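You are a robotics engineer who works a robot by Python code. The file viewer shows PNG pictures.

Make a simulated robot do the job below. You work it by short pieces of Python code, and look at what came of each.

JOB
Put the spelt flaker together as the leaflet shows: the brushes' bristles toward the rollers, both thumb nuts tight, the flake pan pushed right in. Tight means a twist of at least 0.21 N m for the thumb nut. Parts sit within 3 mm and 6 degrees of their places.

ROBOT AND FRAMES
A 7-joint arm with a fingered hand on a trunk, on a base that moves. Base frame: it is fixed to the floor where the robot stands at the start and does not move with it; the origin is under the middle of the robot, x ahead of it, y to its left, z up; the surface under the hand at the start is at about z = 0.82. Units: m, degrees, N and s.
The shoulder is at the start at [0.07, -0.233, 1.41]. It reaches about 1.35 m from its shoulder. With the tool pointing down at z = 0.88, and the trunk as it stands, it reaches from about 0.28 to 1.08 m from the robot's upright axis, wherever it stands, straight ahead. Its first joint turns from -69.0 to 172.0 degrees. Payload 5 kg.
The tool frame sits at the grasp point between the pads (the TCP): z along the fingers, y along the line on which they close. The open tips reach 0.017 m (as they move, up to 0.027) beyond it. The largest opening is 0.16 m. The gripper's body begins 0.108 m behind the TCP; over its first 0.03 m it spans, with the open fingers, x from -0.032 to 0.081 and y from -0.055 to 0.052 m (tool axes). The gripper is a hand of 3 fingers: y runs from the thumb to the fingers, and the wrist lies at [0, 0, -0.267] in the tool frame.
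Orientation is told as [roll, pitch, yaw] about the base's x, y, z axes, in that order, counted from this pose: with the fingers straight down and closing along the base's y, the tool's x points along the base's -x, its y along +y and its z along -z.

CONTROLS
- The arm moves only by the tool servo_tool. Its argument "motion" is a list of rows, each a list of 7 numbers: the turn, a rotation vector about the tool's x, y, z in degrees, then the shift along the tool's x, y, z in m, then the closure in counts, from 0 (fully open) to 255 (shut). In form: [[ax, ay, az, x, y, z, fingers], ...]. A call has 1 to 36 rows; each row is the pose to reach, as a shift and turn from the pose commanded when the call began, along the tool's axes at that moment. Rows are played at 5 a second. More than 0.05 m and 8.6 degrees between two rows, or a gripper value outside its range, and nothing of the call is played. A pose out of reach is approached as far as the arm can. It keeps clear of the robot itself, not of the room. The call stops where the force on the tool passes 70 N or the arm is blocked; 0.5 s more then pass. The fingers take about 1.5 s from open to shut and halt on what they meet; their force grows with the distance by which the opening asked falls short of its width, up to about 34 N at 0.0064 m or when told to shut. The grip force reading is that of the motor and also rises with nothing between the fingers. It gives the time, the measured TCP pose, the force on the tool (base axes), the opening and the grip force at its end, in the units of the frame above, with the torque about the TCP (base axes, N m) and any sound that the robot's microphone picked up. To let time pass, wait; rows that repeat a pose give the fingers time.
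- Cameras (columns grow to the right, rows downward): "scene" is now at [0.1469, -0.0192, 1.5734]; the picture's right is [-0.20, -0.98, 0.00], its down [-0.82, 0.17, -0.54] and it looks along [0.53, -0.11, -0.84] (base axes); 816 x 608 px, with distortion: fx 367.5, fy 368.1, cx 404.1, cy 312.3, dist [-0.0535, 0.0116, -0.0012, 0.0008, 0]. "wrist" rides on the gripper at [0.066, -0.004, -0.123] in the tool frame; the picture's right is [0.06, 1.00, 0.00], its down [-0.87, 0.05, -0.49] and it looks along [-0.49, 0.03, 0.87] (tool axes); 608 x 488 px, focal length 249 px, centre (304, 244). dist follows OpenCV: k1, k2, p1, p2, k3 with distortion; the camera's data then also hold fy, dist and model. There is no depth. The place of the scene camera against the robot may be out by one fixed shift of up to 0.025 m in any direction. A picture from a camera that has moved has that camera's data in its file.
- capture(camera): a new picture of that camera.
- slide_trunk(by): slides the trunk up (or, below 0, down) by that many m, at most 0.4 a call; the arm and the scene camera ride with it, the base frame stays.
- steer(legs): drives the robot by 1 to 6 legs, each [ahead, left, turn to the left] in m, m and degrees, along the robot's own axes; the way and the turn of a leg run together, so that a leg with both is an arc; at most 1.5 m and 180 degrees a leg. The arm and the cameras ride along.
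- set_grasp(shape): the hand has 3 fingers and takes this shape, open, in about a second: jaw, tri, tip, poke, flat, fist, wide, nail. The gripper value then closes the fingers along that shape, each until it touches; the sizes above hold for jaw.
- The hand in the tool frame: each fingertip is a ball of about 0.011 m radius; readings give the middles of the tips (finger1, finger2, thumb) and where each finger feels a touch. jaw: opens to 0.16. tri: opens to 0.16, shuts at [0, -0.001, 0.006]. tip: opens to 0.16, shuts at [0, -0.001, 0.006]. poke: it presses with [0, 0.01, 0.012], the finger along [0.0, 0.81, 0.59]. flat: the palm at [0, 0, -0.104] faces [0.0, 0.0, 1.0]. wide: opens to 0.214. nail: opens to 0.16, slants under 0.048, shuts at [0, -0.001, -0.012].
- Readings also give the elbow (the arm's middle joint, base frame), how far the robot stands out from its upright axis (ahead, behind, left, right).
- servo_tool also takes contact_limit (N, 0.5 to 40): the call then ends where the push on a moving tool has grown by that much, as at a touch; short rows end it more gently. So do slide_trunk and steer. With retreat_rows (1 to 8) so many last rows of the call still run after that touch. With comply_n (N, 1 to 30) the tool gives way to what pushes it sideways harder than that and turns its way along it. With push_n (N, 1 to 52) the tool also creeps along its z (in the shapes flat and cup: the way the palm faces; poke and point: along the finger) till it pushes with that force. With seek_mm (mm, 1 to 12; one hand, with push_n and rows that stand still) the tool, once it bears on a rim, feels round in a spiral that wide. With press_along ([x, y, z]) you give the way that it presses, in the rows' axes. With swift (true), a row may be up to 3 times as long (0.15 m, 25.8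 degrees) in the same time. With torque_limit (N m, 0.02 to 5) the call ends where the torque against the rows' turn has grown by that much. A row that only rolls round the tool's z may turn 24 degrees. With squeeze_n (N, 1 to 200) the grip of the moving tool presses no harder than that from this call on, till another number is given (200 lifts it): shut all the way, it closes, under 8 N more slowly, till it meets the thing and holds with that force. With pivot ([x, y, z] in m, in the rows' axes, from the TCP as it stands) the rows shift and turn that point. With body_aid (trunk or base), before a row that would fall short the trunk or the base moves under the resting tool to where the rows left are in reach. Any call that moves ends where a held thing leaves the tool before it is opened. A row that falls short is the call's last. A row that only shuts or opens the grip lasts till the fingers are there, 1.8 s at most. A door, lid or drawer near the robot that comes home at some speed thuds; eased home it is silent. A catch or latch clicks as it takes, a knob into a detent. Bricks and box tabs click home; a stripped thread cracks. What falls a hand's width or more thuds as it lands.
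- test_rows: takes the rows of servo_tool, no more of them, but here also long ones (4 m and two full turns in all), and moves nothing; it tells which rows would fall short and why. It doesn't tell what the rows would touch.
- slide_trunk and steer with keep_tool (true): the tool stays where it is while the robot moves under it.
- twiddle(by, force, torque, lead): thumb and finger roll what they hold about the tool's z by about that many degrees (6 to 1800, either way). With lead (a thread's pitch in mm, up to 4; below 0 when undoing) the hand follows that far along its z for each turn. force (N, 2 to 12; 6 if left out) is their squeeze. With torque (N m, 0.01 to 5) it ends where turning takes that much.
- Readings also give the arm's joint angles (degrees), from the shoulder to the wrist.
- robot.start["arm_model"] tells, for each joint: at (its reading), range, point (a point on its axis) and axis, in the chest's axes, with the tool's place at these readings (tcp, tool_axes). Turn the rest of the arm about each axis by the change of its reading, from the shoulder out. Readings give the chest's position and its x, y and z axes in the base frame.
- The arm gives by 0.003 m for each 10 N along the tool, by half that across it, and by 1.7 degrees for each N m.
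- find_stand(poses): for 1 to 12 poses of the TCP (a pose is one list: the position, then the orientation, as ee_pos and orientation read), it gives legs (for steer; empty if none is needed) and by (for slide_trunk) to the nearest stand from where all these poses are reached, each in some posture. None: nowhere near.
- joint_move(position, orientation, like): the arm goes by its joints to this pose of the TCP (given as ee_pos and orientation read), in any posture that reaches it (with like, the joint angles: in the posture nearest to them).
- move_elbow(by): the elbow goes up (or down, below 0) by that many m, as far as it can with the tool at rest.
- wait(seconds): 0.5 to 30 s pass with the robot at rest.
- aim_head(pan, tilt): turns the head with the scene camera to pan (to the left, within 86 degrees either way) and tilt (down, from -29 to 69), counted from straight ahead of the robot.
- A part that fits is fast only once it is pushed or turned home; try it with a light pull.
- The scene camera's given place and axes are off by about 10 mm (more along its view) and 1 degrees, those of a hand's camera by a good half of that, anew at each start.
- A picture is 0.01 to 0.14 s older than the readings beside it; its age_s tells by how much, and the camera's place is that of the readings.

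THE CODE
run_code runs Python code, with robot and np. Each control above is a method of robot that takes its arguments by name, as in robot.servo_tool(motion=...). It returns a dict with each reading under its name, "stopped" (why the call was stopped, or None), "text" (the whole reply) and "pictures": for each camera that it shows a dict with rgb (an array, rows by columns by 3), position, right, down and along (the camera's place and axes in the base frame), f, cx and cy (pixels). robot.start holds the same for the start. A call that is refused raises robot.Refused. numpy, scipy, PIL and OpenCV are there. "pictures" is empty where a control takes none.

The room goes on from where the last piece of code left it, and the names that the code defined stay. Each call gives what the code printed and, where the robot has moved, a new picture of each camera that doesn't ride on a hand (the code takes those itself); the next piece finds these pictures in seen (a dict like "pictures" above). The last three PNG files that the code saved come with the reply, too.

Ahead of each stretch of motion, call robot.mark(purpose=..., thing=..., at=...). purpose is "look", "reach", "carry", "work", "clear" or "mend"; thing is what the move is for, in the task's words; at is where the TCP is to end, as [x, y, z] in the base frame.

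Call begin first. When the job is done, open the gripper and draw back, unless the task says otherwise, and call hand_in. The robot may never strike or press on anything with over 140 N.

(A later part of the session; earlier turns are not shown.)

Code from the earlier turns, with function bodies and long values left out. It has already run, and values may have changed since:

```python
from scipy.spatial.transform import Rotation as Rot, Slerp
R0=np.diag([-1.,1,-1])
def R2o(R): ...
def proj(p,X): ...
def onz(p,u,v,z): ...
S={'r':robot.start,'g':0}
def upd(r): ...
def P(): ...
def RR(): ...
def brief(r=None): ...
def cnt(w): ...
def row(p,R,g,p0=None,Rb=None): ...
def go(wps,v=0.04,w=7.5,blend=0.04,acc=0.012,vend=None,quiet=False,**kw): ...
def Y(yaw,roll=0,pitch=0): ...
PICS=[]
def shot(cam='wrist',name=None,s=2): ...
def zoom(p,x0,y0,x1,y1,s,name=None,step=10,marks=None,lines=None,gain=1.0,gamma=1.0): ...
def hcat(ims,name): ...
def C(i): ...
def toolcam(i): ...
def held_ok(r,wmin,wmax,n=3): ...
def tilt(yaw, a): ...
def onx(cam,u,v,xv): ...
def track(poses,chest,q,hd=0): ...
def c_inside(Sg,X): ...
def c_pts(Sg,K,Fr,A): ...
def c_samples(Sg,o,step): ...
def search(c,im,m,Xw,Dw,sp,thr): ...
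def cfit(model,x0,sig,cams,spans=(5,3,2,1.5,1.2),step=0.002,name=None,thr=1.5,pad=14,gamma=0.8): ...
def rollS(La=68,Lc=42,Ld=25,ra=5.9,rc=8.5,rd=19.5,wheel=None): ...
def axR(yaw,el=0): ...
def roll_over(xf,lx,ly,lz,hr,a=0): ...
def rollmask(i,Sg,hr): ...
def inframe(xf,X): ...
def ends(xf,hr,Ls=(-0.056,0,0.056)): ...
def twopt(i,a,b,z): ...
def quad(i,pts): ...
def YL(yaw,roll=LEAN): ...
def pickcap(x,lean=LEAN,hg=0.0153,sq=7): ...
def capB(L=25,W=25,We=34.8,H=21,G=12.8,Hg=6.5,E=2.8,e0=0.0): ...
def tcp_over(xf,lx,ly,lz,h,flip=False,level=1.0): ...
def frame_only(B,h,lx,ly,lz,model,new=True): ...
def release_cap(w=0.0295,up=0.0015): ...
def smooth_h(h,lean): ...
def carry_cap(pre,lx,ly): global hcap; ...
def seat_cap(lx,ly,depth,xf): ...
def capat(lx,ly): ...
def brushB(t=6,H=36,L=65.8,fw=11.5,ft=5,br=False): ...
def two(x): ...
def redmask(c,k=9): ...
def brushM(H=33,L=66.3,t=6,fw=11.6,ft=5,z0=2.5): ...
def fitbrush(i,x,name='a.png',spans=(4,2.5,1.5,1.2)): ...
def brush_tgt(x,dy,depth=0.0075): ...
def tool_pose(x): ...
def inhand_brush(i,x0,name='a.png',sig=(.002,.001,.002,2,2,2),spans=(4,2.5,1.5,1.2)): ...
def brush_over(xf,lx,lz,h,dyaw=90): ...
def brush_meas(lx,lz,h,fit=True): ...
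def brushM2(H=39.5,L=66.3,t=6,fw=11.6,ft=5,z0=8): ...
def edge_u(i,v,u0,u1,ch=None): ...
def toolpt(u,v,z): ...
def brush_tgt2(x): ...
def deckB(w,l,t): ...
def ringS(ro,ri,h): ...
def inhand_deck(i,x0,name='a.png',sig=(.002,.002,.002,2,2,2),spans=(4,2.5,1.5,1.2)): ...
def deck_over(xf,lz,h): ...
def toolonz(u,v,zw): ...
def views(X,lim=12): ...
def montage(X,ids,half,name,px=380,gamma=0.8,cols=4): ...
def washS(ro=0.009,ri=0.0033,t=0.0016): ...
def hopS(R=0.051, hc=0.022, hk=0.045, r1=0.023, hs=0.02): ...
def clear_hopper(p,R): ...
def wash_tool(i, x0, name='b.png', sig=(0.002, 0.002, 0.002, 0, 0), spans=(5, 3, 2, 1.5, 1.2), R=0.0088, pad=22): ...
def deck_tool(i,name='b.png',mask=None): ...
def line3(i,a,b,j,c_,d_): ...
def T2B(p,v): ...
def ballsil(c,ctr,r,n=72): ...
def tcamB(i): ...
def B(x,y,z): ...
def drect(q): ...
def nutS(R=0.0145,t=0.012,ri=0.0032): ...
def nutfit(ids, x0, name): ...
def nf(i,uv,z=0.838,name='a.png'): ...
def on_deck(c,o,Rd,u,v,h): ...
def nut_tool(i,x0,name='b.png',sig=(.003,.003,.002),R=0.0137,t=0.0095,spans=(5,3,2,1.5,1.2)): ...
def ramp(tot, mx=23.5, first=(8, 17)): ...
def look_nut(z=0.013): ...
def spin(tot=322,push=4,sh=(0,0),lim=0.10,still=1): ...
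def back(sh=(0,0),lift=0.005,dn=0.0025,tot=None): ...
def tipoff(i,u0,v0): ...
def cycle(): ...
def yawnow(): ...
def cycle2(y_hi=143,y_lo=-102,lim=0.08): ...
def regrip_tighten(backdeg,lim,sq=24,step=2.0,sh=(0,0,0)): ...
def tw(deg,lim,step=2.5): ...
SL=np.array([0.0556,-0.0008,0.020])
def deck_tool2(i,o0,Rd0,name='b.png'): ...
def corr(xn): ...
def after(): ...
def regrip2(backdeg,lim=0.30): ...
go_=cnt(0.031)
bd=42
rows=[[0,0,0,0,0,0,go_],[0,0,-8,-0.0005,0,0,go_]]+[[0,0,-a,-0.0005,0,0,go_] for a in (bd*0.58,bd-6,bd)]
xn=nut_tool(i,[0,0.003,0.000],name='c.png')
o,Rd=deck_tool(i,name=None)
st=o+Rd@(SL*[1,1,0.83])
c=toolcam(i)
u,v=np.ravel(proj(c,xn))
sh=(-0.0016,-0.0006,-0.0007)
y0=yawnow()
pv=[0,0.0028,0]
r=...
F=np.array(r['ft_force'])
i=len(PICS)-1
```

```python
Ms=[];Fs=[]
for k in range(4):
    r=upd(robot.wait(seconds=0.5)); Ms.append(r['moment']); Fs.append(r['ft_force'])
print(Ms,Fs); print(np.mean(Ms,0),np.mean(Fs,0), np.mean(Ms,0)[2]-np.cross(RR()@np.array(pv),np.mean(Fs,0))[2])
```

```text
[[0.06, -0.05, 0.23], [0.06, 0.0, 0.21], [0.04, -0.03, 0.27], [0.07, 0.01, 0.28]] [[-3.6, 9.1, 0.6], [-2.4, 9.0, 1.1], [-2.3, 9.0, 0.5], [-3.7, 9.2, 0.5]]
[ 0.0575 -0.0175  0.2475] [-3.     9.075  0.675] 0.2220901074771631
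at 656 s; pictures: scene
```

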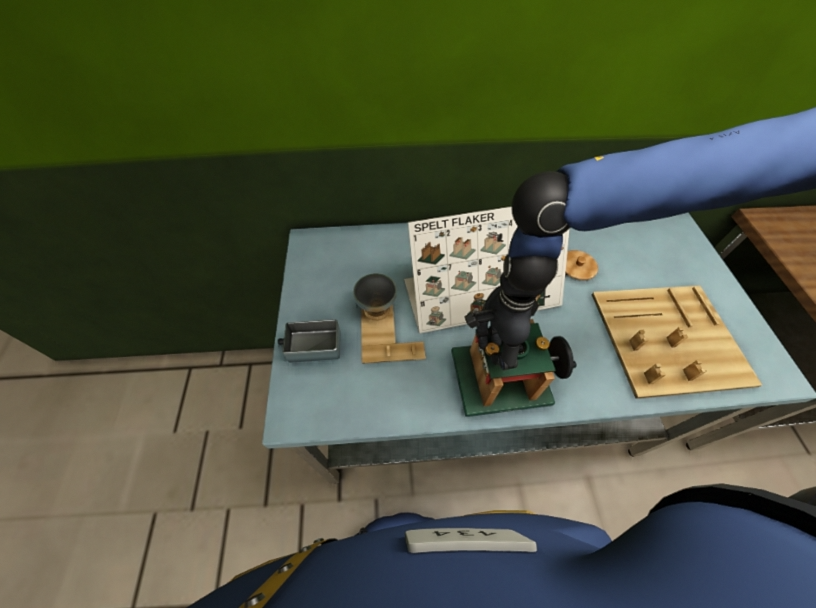

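```python
y0=yawnow()
r=upd(robot.servo_tool(motion=[[0,0,a,0,0,0,255] for a in (2,4,6)],pivot=pv,torque_limit=0.12)); brief(r)
F=np.array(r['ft_force']); print('nut torque',r['moment'][2]-np.cross(RR()@np.array(pv),F)[2],r.get('sound'),'turned',y0-yawnow())
shot('wrist'); i=len(PICS)-1
hcat([zoom(PICS[k],262,203,332,273,11,None,gain=1.3,gamma=0.7,step=5) for k in (i-1,i)],'a.png')
```

```text
{'time_s': 657.5, 'ee_pos': [0.4727, 0.018, 0.9947], 'orientation': [-0.6, 0.0, -95.8], 'ft_force': [-3.4, 8.4, -0.1], 'moment': [0.06, -0.06, 0.28], 'opening': 0.0168, 'grip_force': 31.3, 'stopped': None}
    fingertips: [[0.0153, 0.0185, 0.0057], [-0.0156, 0.0188, 0.006], [-0.0009, -0.0184, 0.0041]]
    touch: [[0.009, 0.0133, 0.0057], [-0.0108, 0.0126, 0.0056], [-0.0006, -0.0092, 0.0043]]
    joint angles: [85.4, 55.3, -112.5, 134.2, -72.6, -19.7, 172.0]
    joints allow a turn about the tool's z of: [0.0, -340.0]
nut torque 0.25756369194199114 None turned 5.799999999999997
pic 232
at 658 s; pictures: scene, a.png
```

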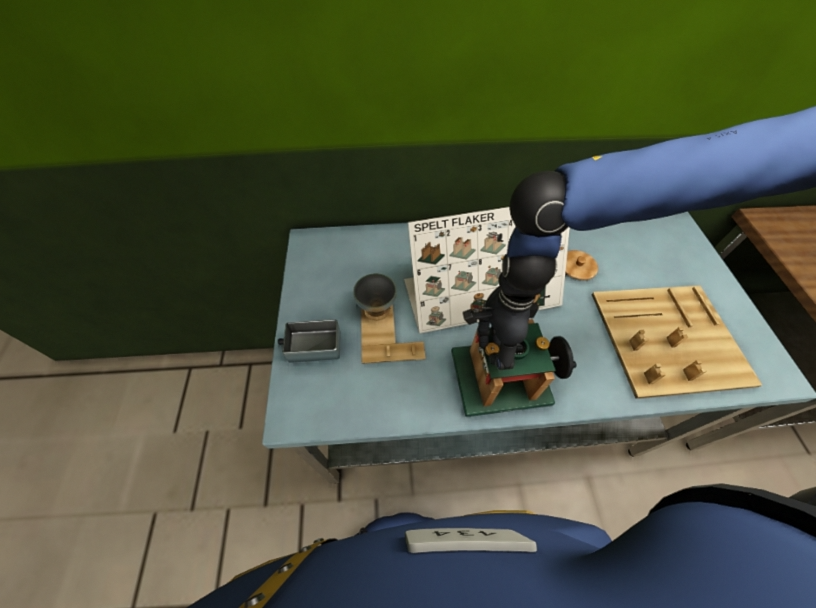

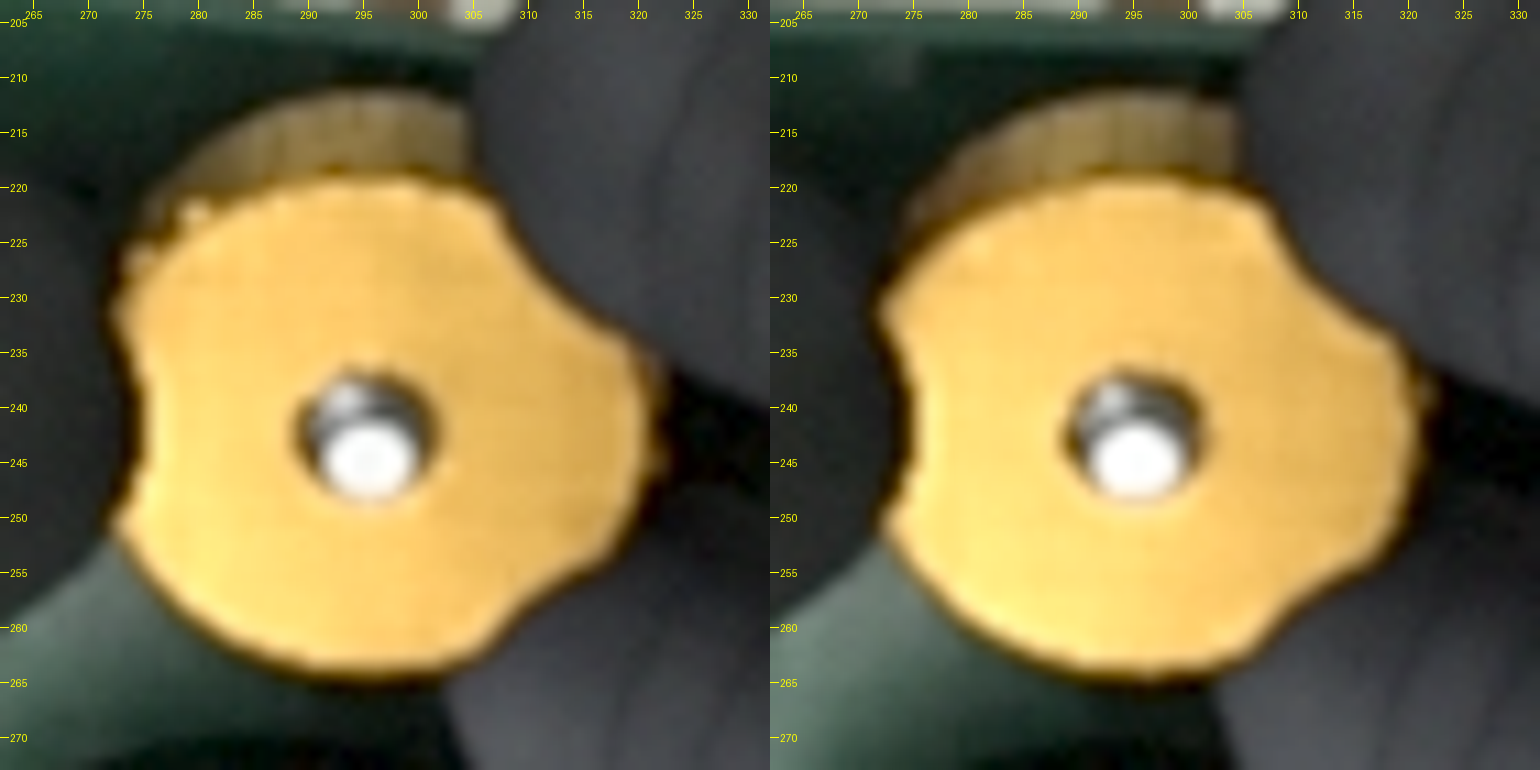

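```python
bd=45
rows=[[0,0,0,0,0,0,go_],[0,0,-8,0.0007,0,0,go_]]+[[0,0,-a,0.0007,0,0,go_] for a in (bd*0.58,bd-6,bd)]
r=upd(robot.servo_tool(motion=rows,pivot=pv)); S['g']=go_; brief(r)
shot('wrist'); i=len(PICS)-1; xn=nut_tool(i,[0,0.003,0.000],name=None)
c=toolcam(i); u,v=np.ravel(proj(c,xn)); q=onz(c,u,v,0.001); print('nut px',u,v,np.round(q*1000,1))
sh=(float(np.clip(q[0]-0.0000,-.002,.002)),float(np.clip(q[1]-0.0028,-.002,.002)),0.0); print(sh)
r=upd(robot.servo_tool(motion=[[0,0,0,*sh,go_]]*int(np.hypot(sh[0],sh[1])>0.0008)+[[0,0,0,*sh,255]]*3)); S['g']=255; brief(r)
shot('wrist'); y0=yawnow()
r=upd(robot.servo_tool(motion=[[0,0,a,-0.0005*min(1,a/20),0,0,255] for a in np.arange(2.5,42.6,2.5)],pivot=pv,torque_limit=0.33)); brief(r)
F=np.array(r['ft_force']); print('nut torque',r['moment'][2]-np.cross(RR()@np.array(pv),F)[2],r.get('sound'),'turned',y0-yawnow())
shot('wrist'); i=len(PICS)-1
hcat([zoom(PICS[k],262,203,332,273,11,None,gain=1.2,gamma=0.8,step=5) for k in (i-1,i)],'a.png')
```

```text
{'time_s': 661.1, 'ee_pos': [0.476, 0.0164, 0.9958], 'orientation': [-0.3, 0.2, -51.2], 'ft_force': [-0.3, 0.0, 0.4], 'moment': [-0.01, -0.01, 0.02], 'opening': 0.033, 'grip_force': 0.1, 'stopped': None}
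    fingertips: [[0.0153, 0.0262, 0.0056], [-0.0149, 0.0254, 0.0059], [-0.0001, -0.0271, 0.0044]]
    joint angles: [86.5, 55.4, -113.4, 134.4, -72.3, -19.5, 127.4]
    joints allow a turn about the tool's z of: [40.0, -300.0]
pic 233
cfit [ 0.0033  0.0027 -0.0011] n [(105, 124)] med 0.23
nut px 295.2697916308098 239.10769862070146 [2.2 2.7 1. ]
(0.002, -0.00012864271503747757, 0.0)
{'time_s': 662.7, 'ee_pos': [0.4745, 0.0172, 0.9947], 'orientation': [-0.2, 0.2, -51.4], 'ft_force': [-0.4, 0.0, -0.2], 'moment': [0.01, -0.05, -0.06], 'opening': 0.0193, 'grip_force': 22.9, 'stopped': None}
    mean force: [-0.68, 0.26, 0.06]
    fingertips: [[0.0145, 0.018, 0.006], [-0.0144, 0.0205, 0.0061], [-0.0005, -0.0188, 0.0036]]
    touch: [[0.0107, 0.0121, 0.0062], [-0.0091, 0.0145, 0.0059], [0.0002, -0.0101, 0.0039]]
    joint angles: [86.3, 55.3, -113.4, 134.5, -72.2, -19.7, 127.8]
    joints allow a turn about the tool's z of: [40.0, -300.0]
pic 234
{'time_s': 667.0, 'ee_pos': [0.473, 0.0197, 0.9957], 'orientation': [-0.2, 0.5, -75.6], 'ft_force': [-1.2, 2.5, 0.1], 'moment': [-0.04, -0.08, 0.2], 'opening': 0.018, 'grip_force': 32.2, 'stopped': 'stopped in row 11: the torque grew by the amount asked; the commanded pose is now the measured one'}
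    fingertips: [[0.0155, 0.0146, 0.0044], [-0.0144, 0.0205, 0.0061], [0.0003, -0.0172, 0.004]]
    touch: [[0.0098, 0.0108, 0.0055], [-0.0106, 0.0147, 0.0064], [-0.0011, -0.0101, 0.0039]]
    joint angles: [85.2, 55.4, -112.5, 134.2, -72.2, -20.0, 151.6]
    joints allow a turn about the tool's z of: [20.0, -320.0]
    stopped in row 11: the torque grew by the amount asked; the commanded pose is now the measured one
nut torque 0.19238432014203044 None turned 24.199999999999996
pic 235
at 667 s; pictures: scene, a.png
```

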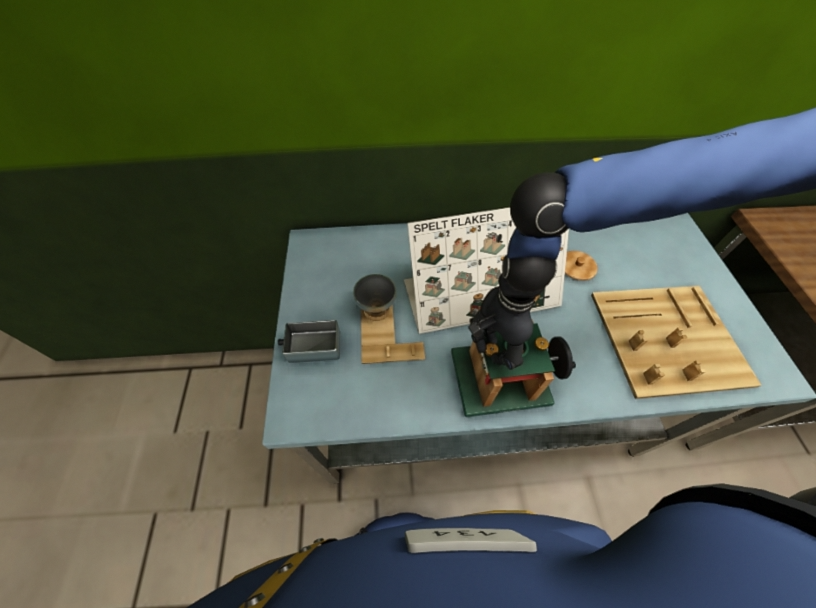

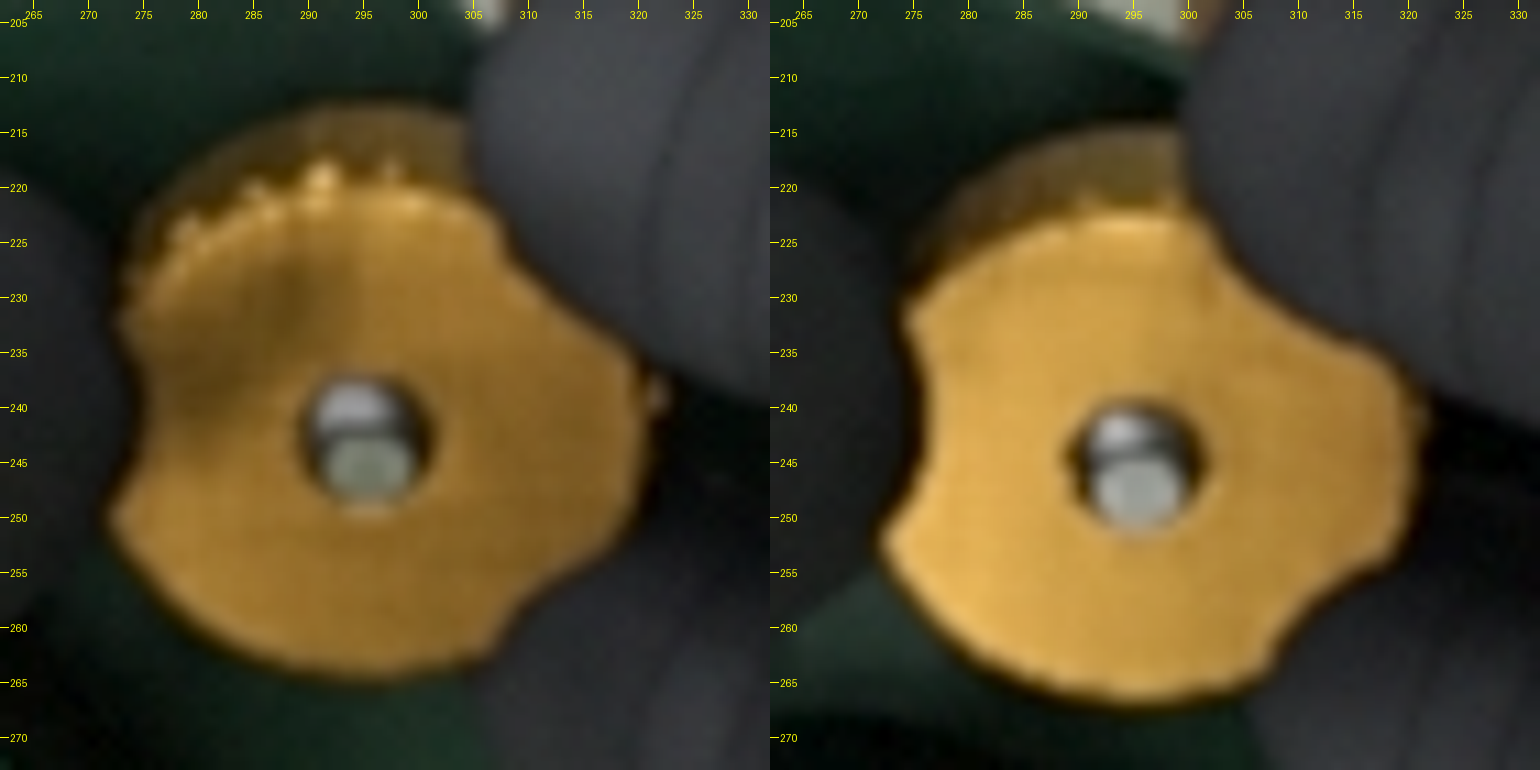

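```python
y0=yawnow()
r=upd(robot.servo_tool(motion=[[0,0,a,-0.001*min(1,a/8),0,0,255] for a in (2,4,6,8,10,12,13.5)],pivot=pv,torque_limit=0.2)); brief(r)
F=np.array(r['ft_force']); print('nut torque',r['moment'][2]-np.cross(RR()@np.array(pv),F)[2],r.get('sound'),'turned',y0-yawnow())
shot('wrist'); i=len(PICS)-1
hcat([zoom(PICS[k],262,203,332,273,11,None,gain=1.2,gamma=0.8,step=5) for k in (i-1,i)],'a.png')
```

```text
{'time_s': 669.9, 'ee_pos': [0.472, 0.022, 0.9955], 'orientation': [-0.3, 0.3, -88.3], 'ft_force': [-1.9, 6.1, -0.4], 'moment': [0.0, -0.08, 0.37], 'opening': 0.0179, 'grip_force': 31.7, 'stopped': None}
    fingertips: [[0.0155, 0.0146, 0.0044], [-0.0153, 0.0211, 0.0065], [0.0003, -0.0172, 0.004]]
    touch: [[0.0092, 0.0111, 0.005], [-0.0116, 0.0133, 0.0057], [0.0004, -0.0104, 0.0036]]
    joint angles: [84.5, 55.4, -111.7, 134.3, -72.7, -20.3, 164.7]
    joints allow a turn about the tool's z of: [10.0, -330.0]
nut torque 0.35276979746544346 None turned 12.700000000000003
pic 236
at 670 s; pictures: scene, a.png
```

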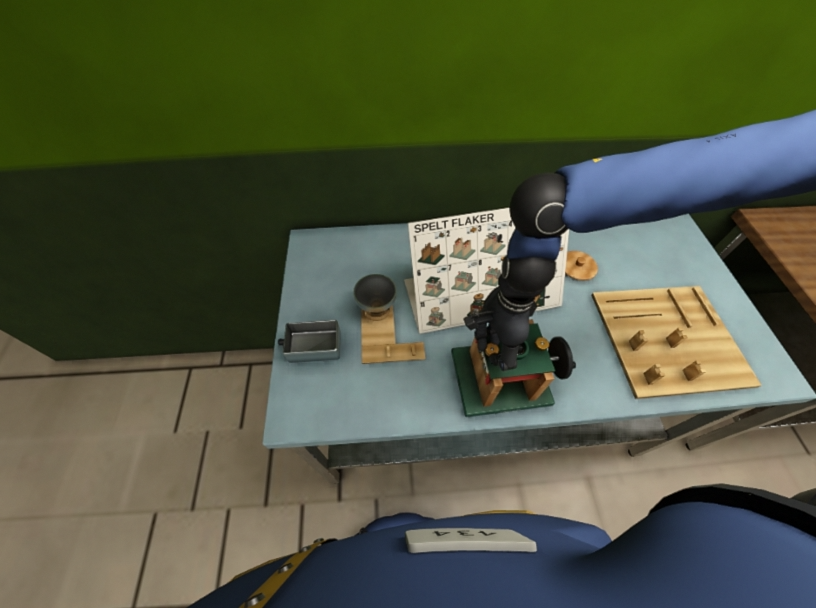

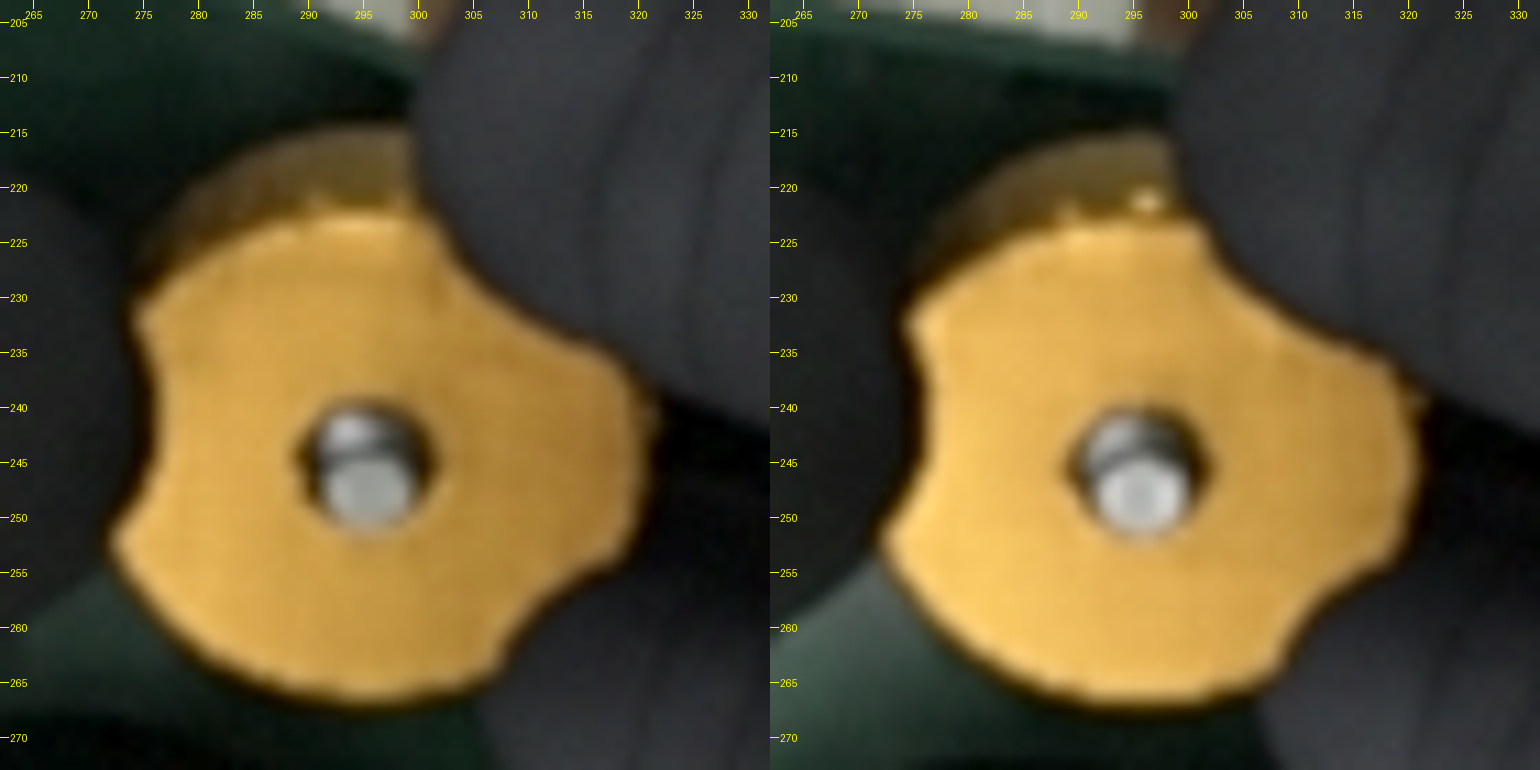

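```python
H0=np.array([0.733,0.236,0.89]); print(views(H0,30))
print(globals().get('xh'))
montage(H0,[2,3,17,67,124,135,163,220],0.09,'a.png')
```

```text
[(0.192, 127, 142, 406), (0.245, 124, 397, 400), (0.246, 125, 397, 400), (0.291, 67, 184, 155), (0.334, 3, 381, 421), (0.411, 2, 290, 323), (0.432, 17, 250, 316), (0.447, 139, 277, 401), (0.449, 138, 277, 398), (0.451, 137, 278, 395), (0.455, 136, 277, 391), (0.457, 135, 279, 387), (0.503, 0, 258, 264), (0.521, 49, 217, 334), (0.524, 48, 224, 326), (0.532, 192, 181, 414), (0.534, 47, 236, 319), (0.534, 195, 161, 403), (0.535, 161, 149, 409), (0.537, 160, 151, 406), (0.542, 159, 151, 400), (0.549, 163, 159, 390), (0.552, 50, 225, 315), (0.882, 44, 217, 445), (0.883, 45, 222, 440), (0.883, 46, 222, 440), (0.909, 43, 220, 415)]
[0.7321 0.2361 0.9246 0.053  0.023  0.0409 0.0278]
at 670 s; pictures: a.png
```

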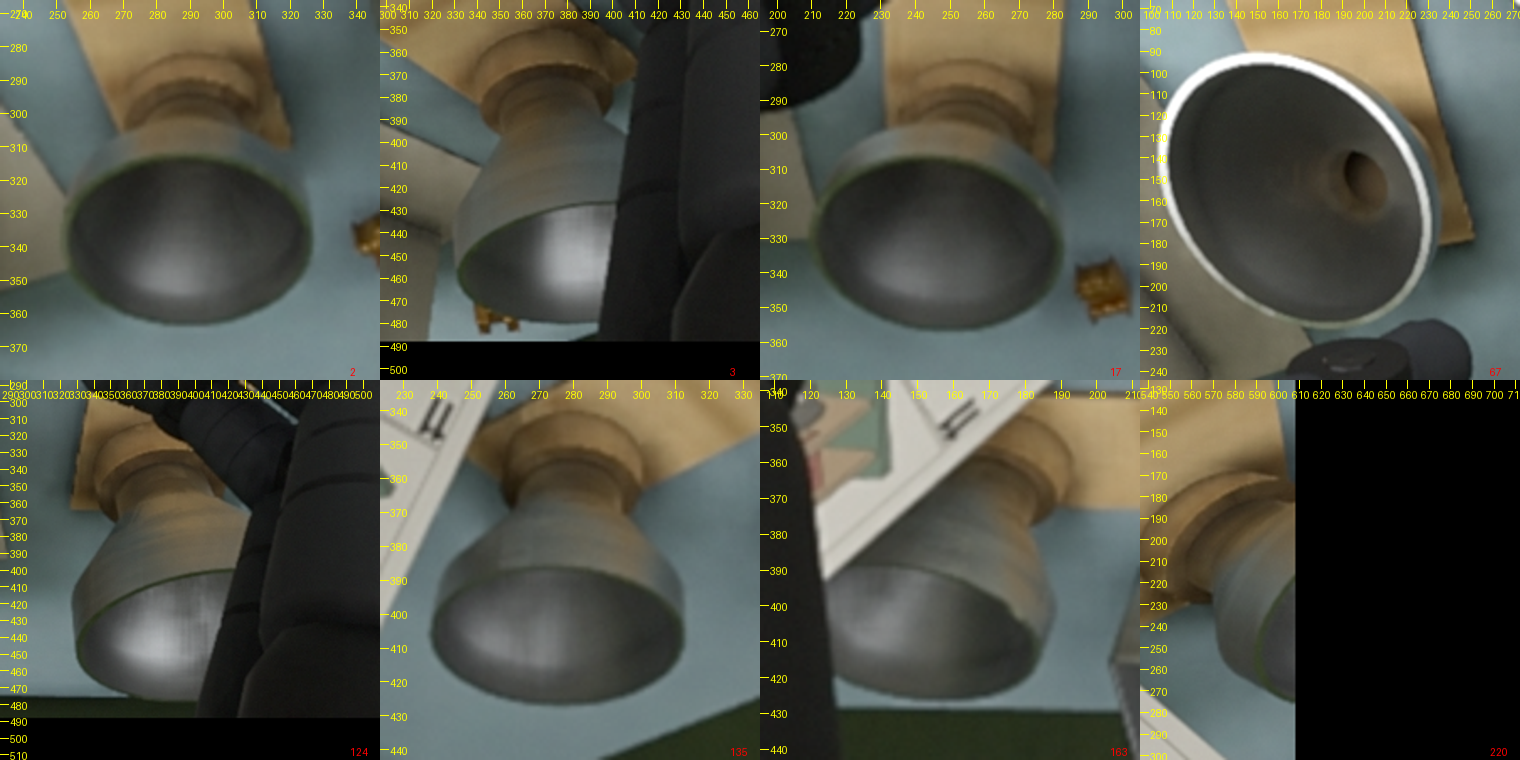

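```python
def rimS(R,ri): return np.array([[-1e-5,0,R,R],[-1e-5,0,ri,ri]])
cams=[C(i) for i in (67,124,135,2,17,3)]
xh2=cfit(lambda x:(hopS(x[3],x[4],x[5],x[6],0.012),x[:3],np.eye(3)),[0.7321,0.2361,0.922,0.052,0.020,0.038,0.026],(.004,.004,.006,.003,.005,.006,.004),cams,name='a.png',spans=(6,4,3,2,1.5),step=0.003)
zoom(PICS[124],310,290,450,488,6,'b.png',gain=1.3,gamma=0.75)
hcat([zoom(PICS[220],300,400,345,475,10,None,step=0),zoom(PICS[73],195,400,250,460,12,None,step=0)],'c.png')
```

```text
cfit [0.7362 0.2342 0.9204 0.054  0.0233 0.0314 0.0269] n [(159, 212), (80, 140), (284, 322), (276, 290), (246, 266), (143, 220)] med 0.35
at 670 s; pictures: a.png, b.png, c.png
```

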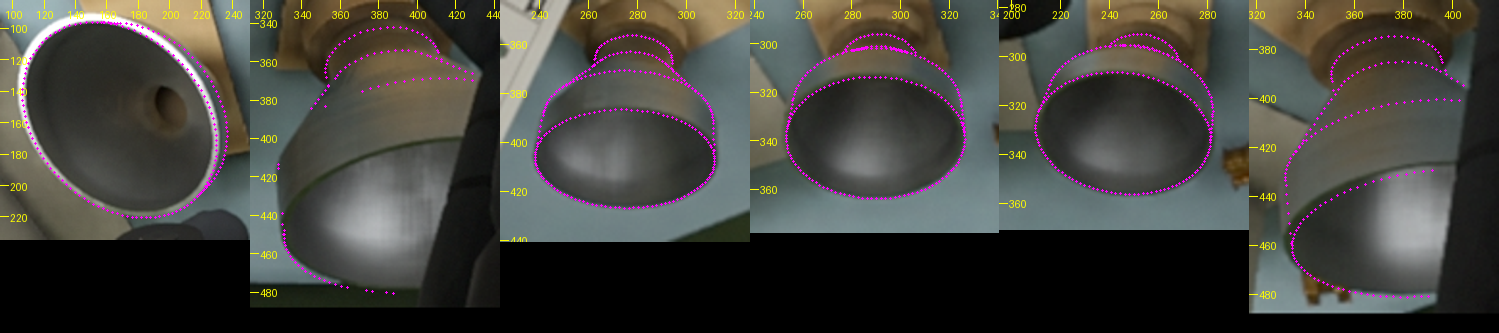

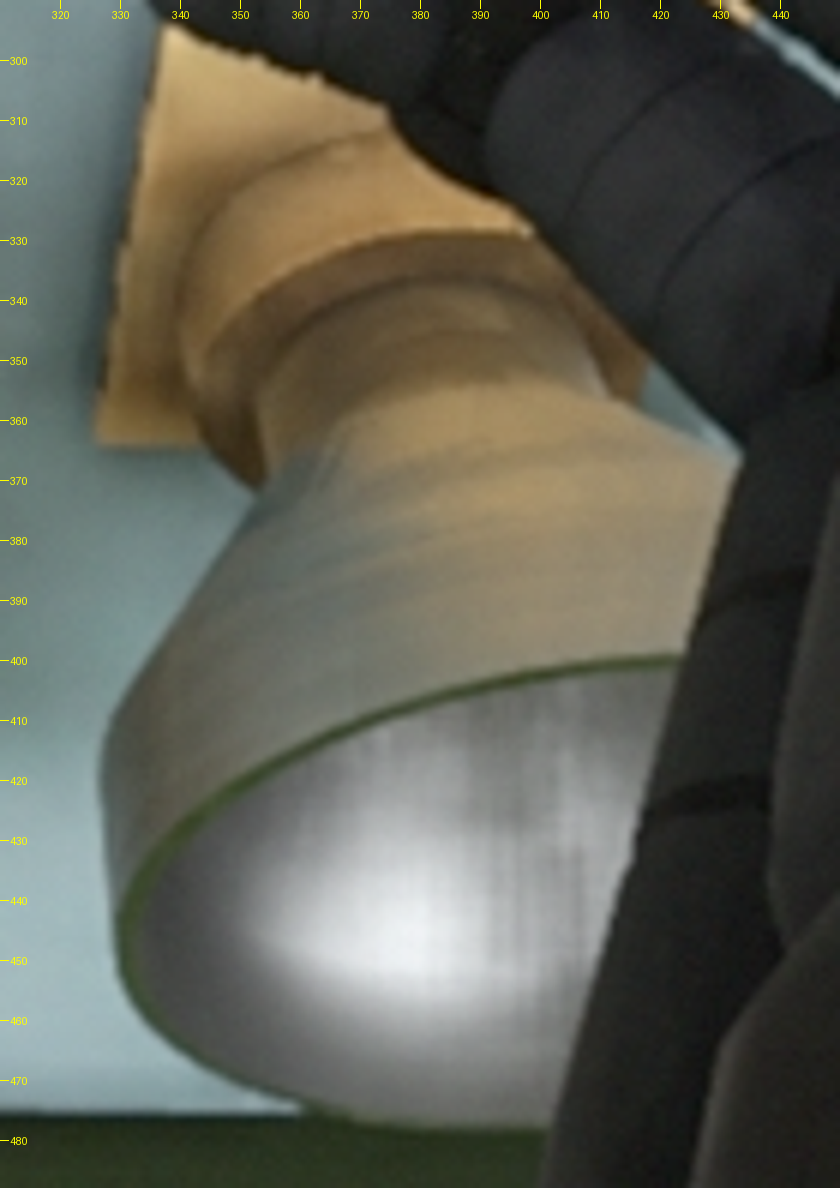

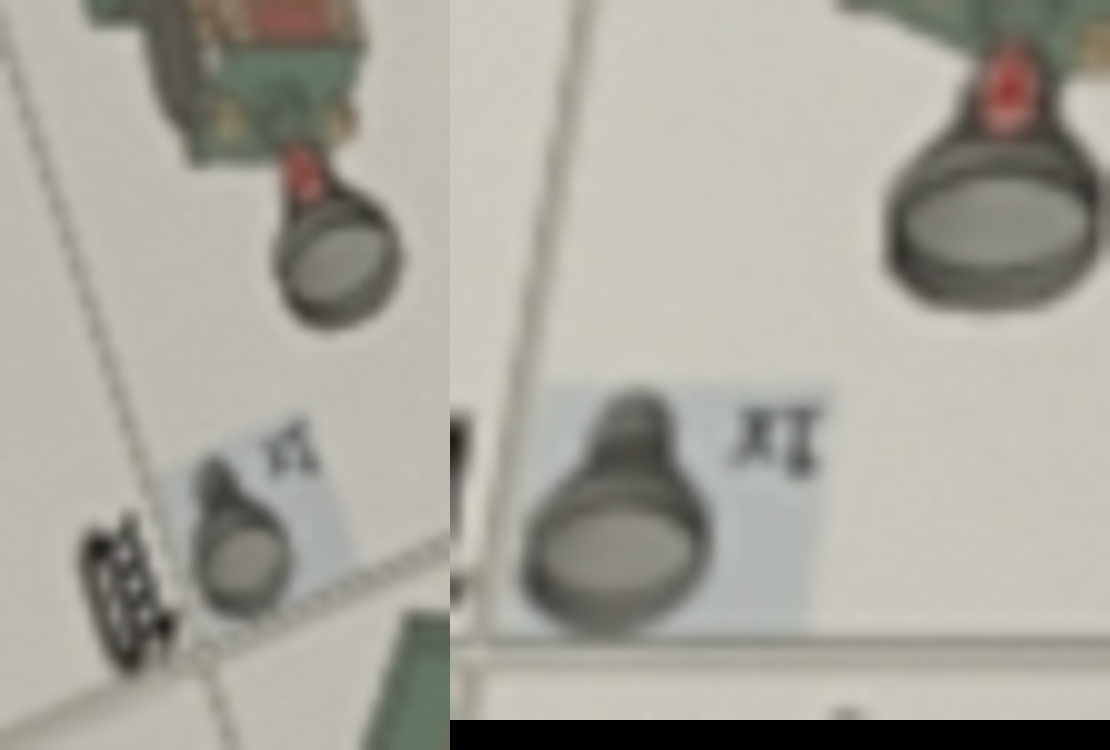

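```python
robot.mark(purpose='clear',thing='thumb nut',at=[0.473,0.02,1.04])
r=upd(robot.servo_tool(motion=[[0,0,0,0,0,0,go_],[0,0,0,0,0,-0.008,go_]])); S['g']=go_
Hc=np.array([0.735,0.2345,0.9204]); Rh=Y(-72)
pre=Hc+[0,0,0.035]
wps=[([0.475,0.035,1.05],Y(-84),cnt(0.06)),([0.53,0.17,1.05],Y(-76),cnt(0.12)),([0.68,0.24,1.01],Rh,cnt(0.135)),(pre+[-0.005,0,0.02],Rh,None),(pre,Rh,None)]
t=robot.test_rows(motion=[row(p,R,0) for p,R,_ in wps+[(Hc-[0,0,0.014],Rh,None)]])['text']; print(t)
robot.mark(purpose='reach',thing='hopper',at=list(Hc-[0,0,0.014]))
if t.startswith('every row'):
    r=go(wps,v=0.04,blend=0.05,vend=0.005,squeeze_n=16)
    p=shot('wrist','a.png'); i=len(PICS)-1
```

```text
every row is in reach
fingertips at the last pose, as now bent (base frame): [[0.756, 0.258, 0.899], [0.765, 0.229, 0.899], [0.709, 0.227, 0.9]]
{'time_s': 675.9, 'ee_pos': [0.7342, 0.2367, 0.9536], 'orientation': [-0.2, 0.1, -72.0], 'ft_force': [0.8, -0.3, 0.2], 'moment': [0.01, 0.02, 0.0], 'opening': 0.1333, 'grip_force': 0.1, 'stopped': None}
    fingertips: [[0.0153, 0.0786, 0.0054], [-0.0148, 0.0787, 0.0055], [0.0005, -0.0796, 0.0055]]
    joint angles: [88.1, 22.9, -114.3, 96.3, -65.3, -4.5, 144.8]
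    joints allow a turn about the tool's z of: [30.0, -330.0]
pic 237
at 676 s; pictures: scene, a.png
```

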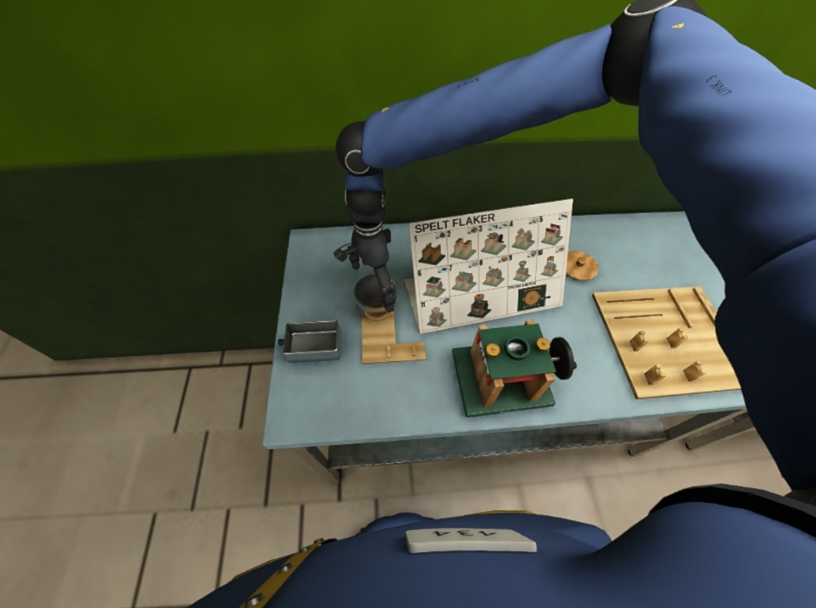

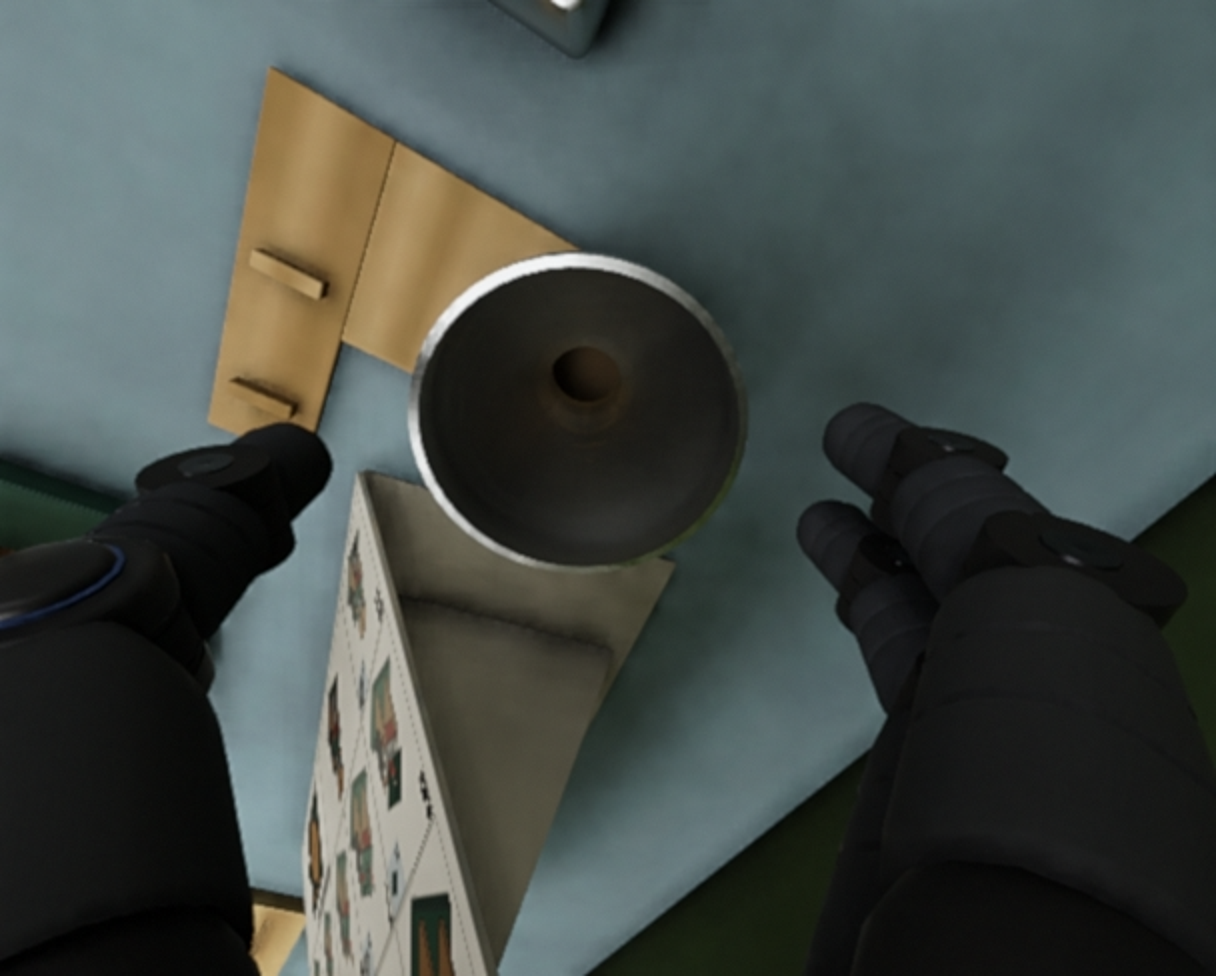

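```python
def rim_tool(i,x0,sig=(.004,.004,.002,.002,.002,0,0),name='b.png',spans=(8,5,3,2,1.5)):
    return cfit(lambda x:(rimS(x[3],x[4]),x[:3],Rot.from_rotvec([x[5],x[6],0],degrees=True).as_matrix()@R0),x0,sig,[toolcam(i)],name=name,spans=spans,step=0.002,pad=14)
c=toolcam(237); z=0.9536-0.9204
pts=np.array([onz(c,u/2,v/2,z) for u,v in [(408,420),(747,420),(580,252),(580,572),(450,312),(700,305),(470,535),(700,525)]])
A_=np.c_[2*pts[:,:2],np.ones(len(pts))]; s_=np.linalg.lstsq(A_,(pts[:,:2]**2).sum(1),rcond=None)[0]; R_=np.sqrt(s_[2]+s_[0]**2+s_[1]**2); print(s_[:2],R_)
xr=rim_tool(237,[s_[0],s_[1],z,R_,R_-0.003,0,0],sig=(.003,.003,1e-5,.002,.002,0,0),spans=(2.5,2,1.5,1.2))
p=PICS[237]; print(p['tp']+p['tR']@xr[:3])
# throat
pts=np.array([onz(c,u/2,v/2,z+0.096) for u,v in [(553,374),(623,376),(586,345),(588,403)]]); print(np.round(pts*1000,1))
zoom(PICS[237],255,155,335,235,10,'c.png',gain=2.2,gamma=0.7,step=5)
```

```text
[-0.0008 -0.0015] 0.05523864129997327
cfit [-0.001  -0.0011  0.0332  0.0557  0.0521  0.      0.    ] n [(668, 680)] med 0.17
[0.7333 0.2354 0.9204]
[[ -7.9 -17.9 129.2]
 [ -6.9  17.4 129.2]
 [  7.5  -1.9 129.2]
 [-22.2   0.3 129.2]]
at 676 s; pictures: b.png, c.png
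```

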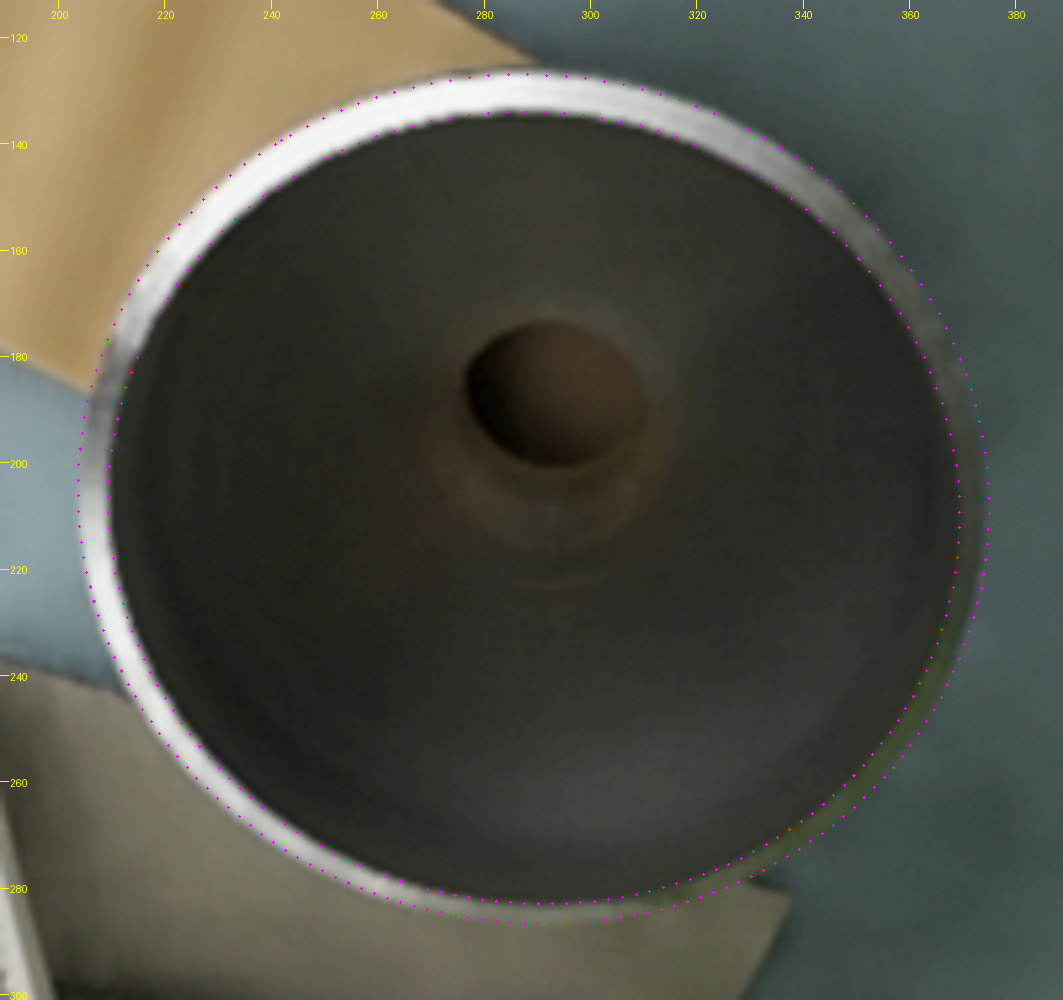

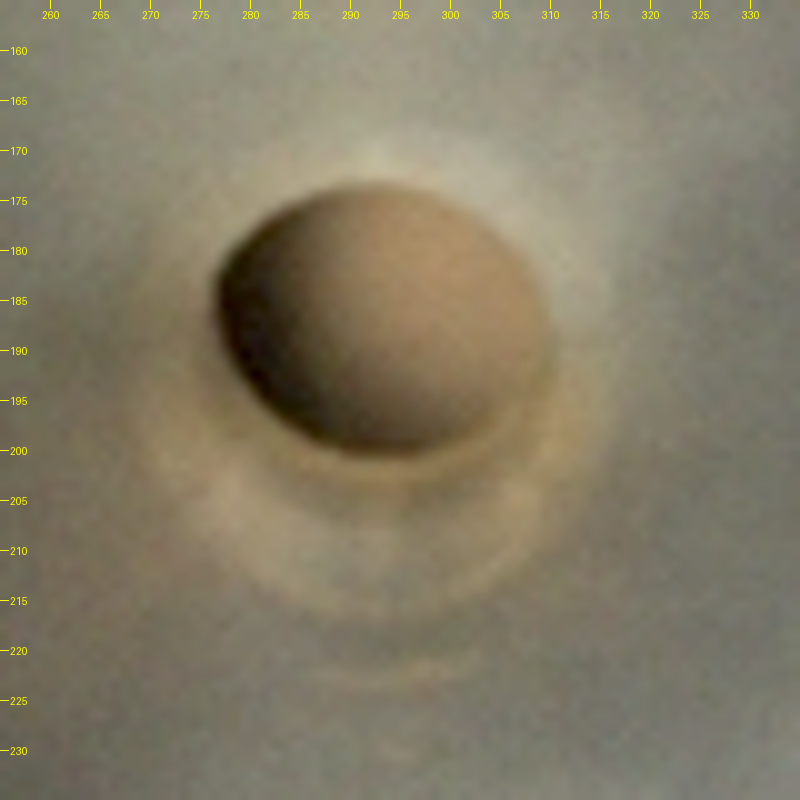

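```python
tg=P()+RR()@np.array([-0.001,-0.0016,0.047])
r=go([(P()+RR()@np.array([-0.001,-0.0016,0.02]),None,cnt(0.130)),(tg,None,cnt(0.126))],v=0.015,acc=0.006,vend=0.004,blend=0.005)
p=shot('wrist'); i=len(PICS)-1
# scale from the known descent
c=toolcam(i); z=p['tp'][2]-0.9204
xr2=rim_tool(i,[0,0.0005,z,0.0557,0.0521,0,0],sig=(.003,.003,.004,1e-5,1e-5,0,0),spans=(10,6,3,2,1.5)); print('descent',0.9536-p['tp'][2],'seen',xr[2]-xr2[2])
```

```text
{'time_s': 677.5, 'ee_pos': [0.7348, 0.2347, 0.9072], 'orientation': [-0.1, 0.2, -72.3], 'ft_force': [0.9, -0.1, 1.0], 'moment': [-0.02, -0.03, 0.0], 'opening': 0.1265, 'grip_force': 0.1, 'stopped': None}
    fingertips: [[0.0156, 0.0739, 0.0072], [-0.0156, 0.0743, 0.0055], [0.0, -0.0752, 0.0042]]
    joint angles: [85.4, 22.0, -115.9, 93.6, -62.6, -6.1, 143.1]
    joints allow a turn about the tool's z of: [30.0, -330.0]
pic 238
cfit [-0.0012 -0.0012 -0.0122  0.0557  0.0521  0.      0.    ] n [(160, 259)] med 0.12
descent 0.0464 seen 0.04535485934788383
at 678 s; pictures: scene, b.png
```

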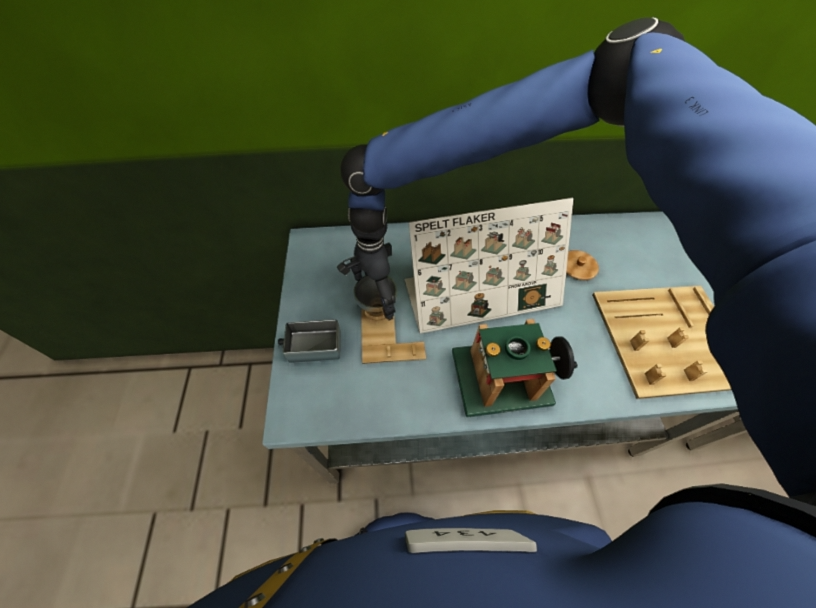

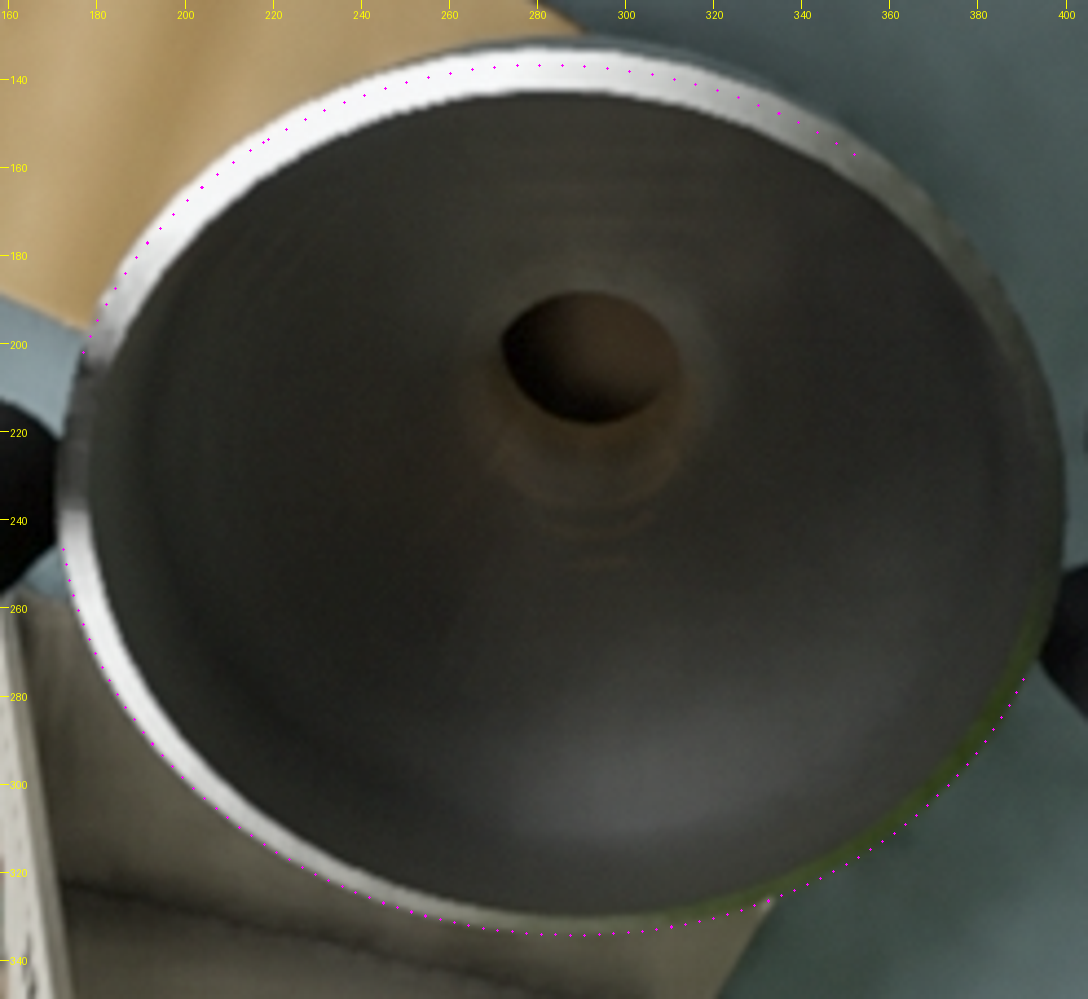

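```python
print(P(), R2o(RR()), S['g'])
print(len(PICS))
```

```text
[0.7348 0.2347 0.9072] [ -0.1   0.2 -72.3] 54.18750000000001
239
at 678 s; pictures: none, as the robot has not moved
```

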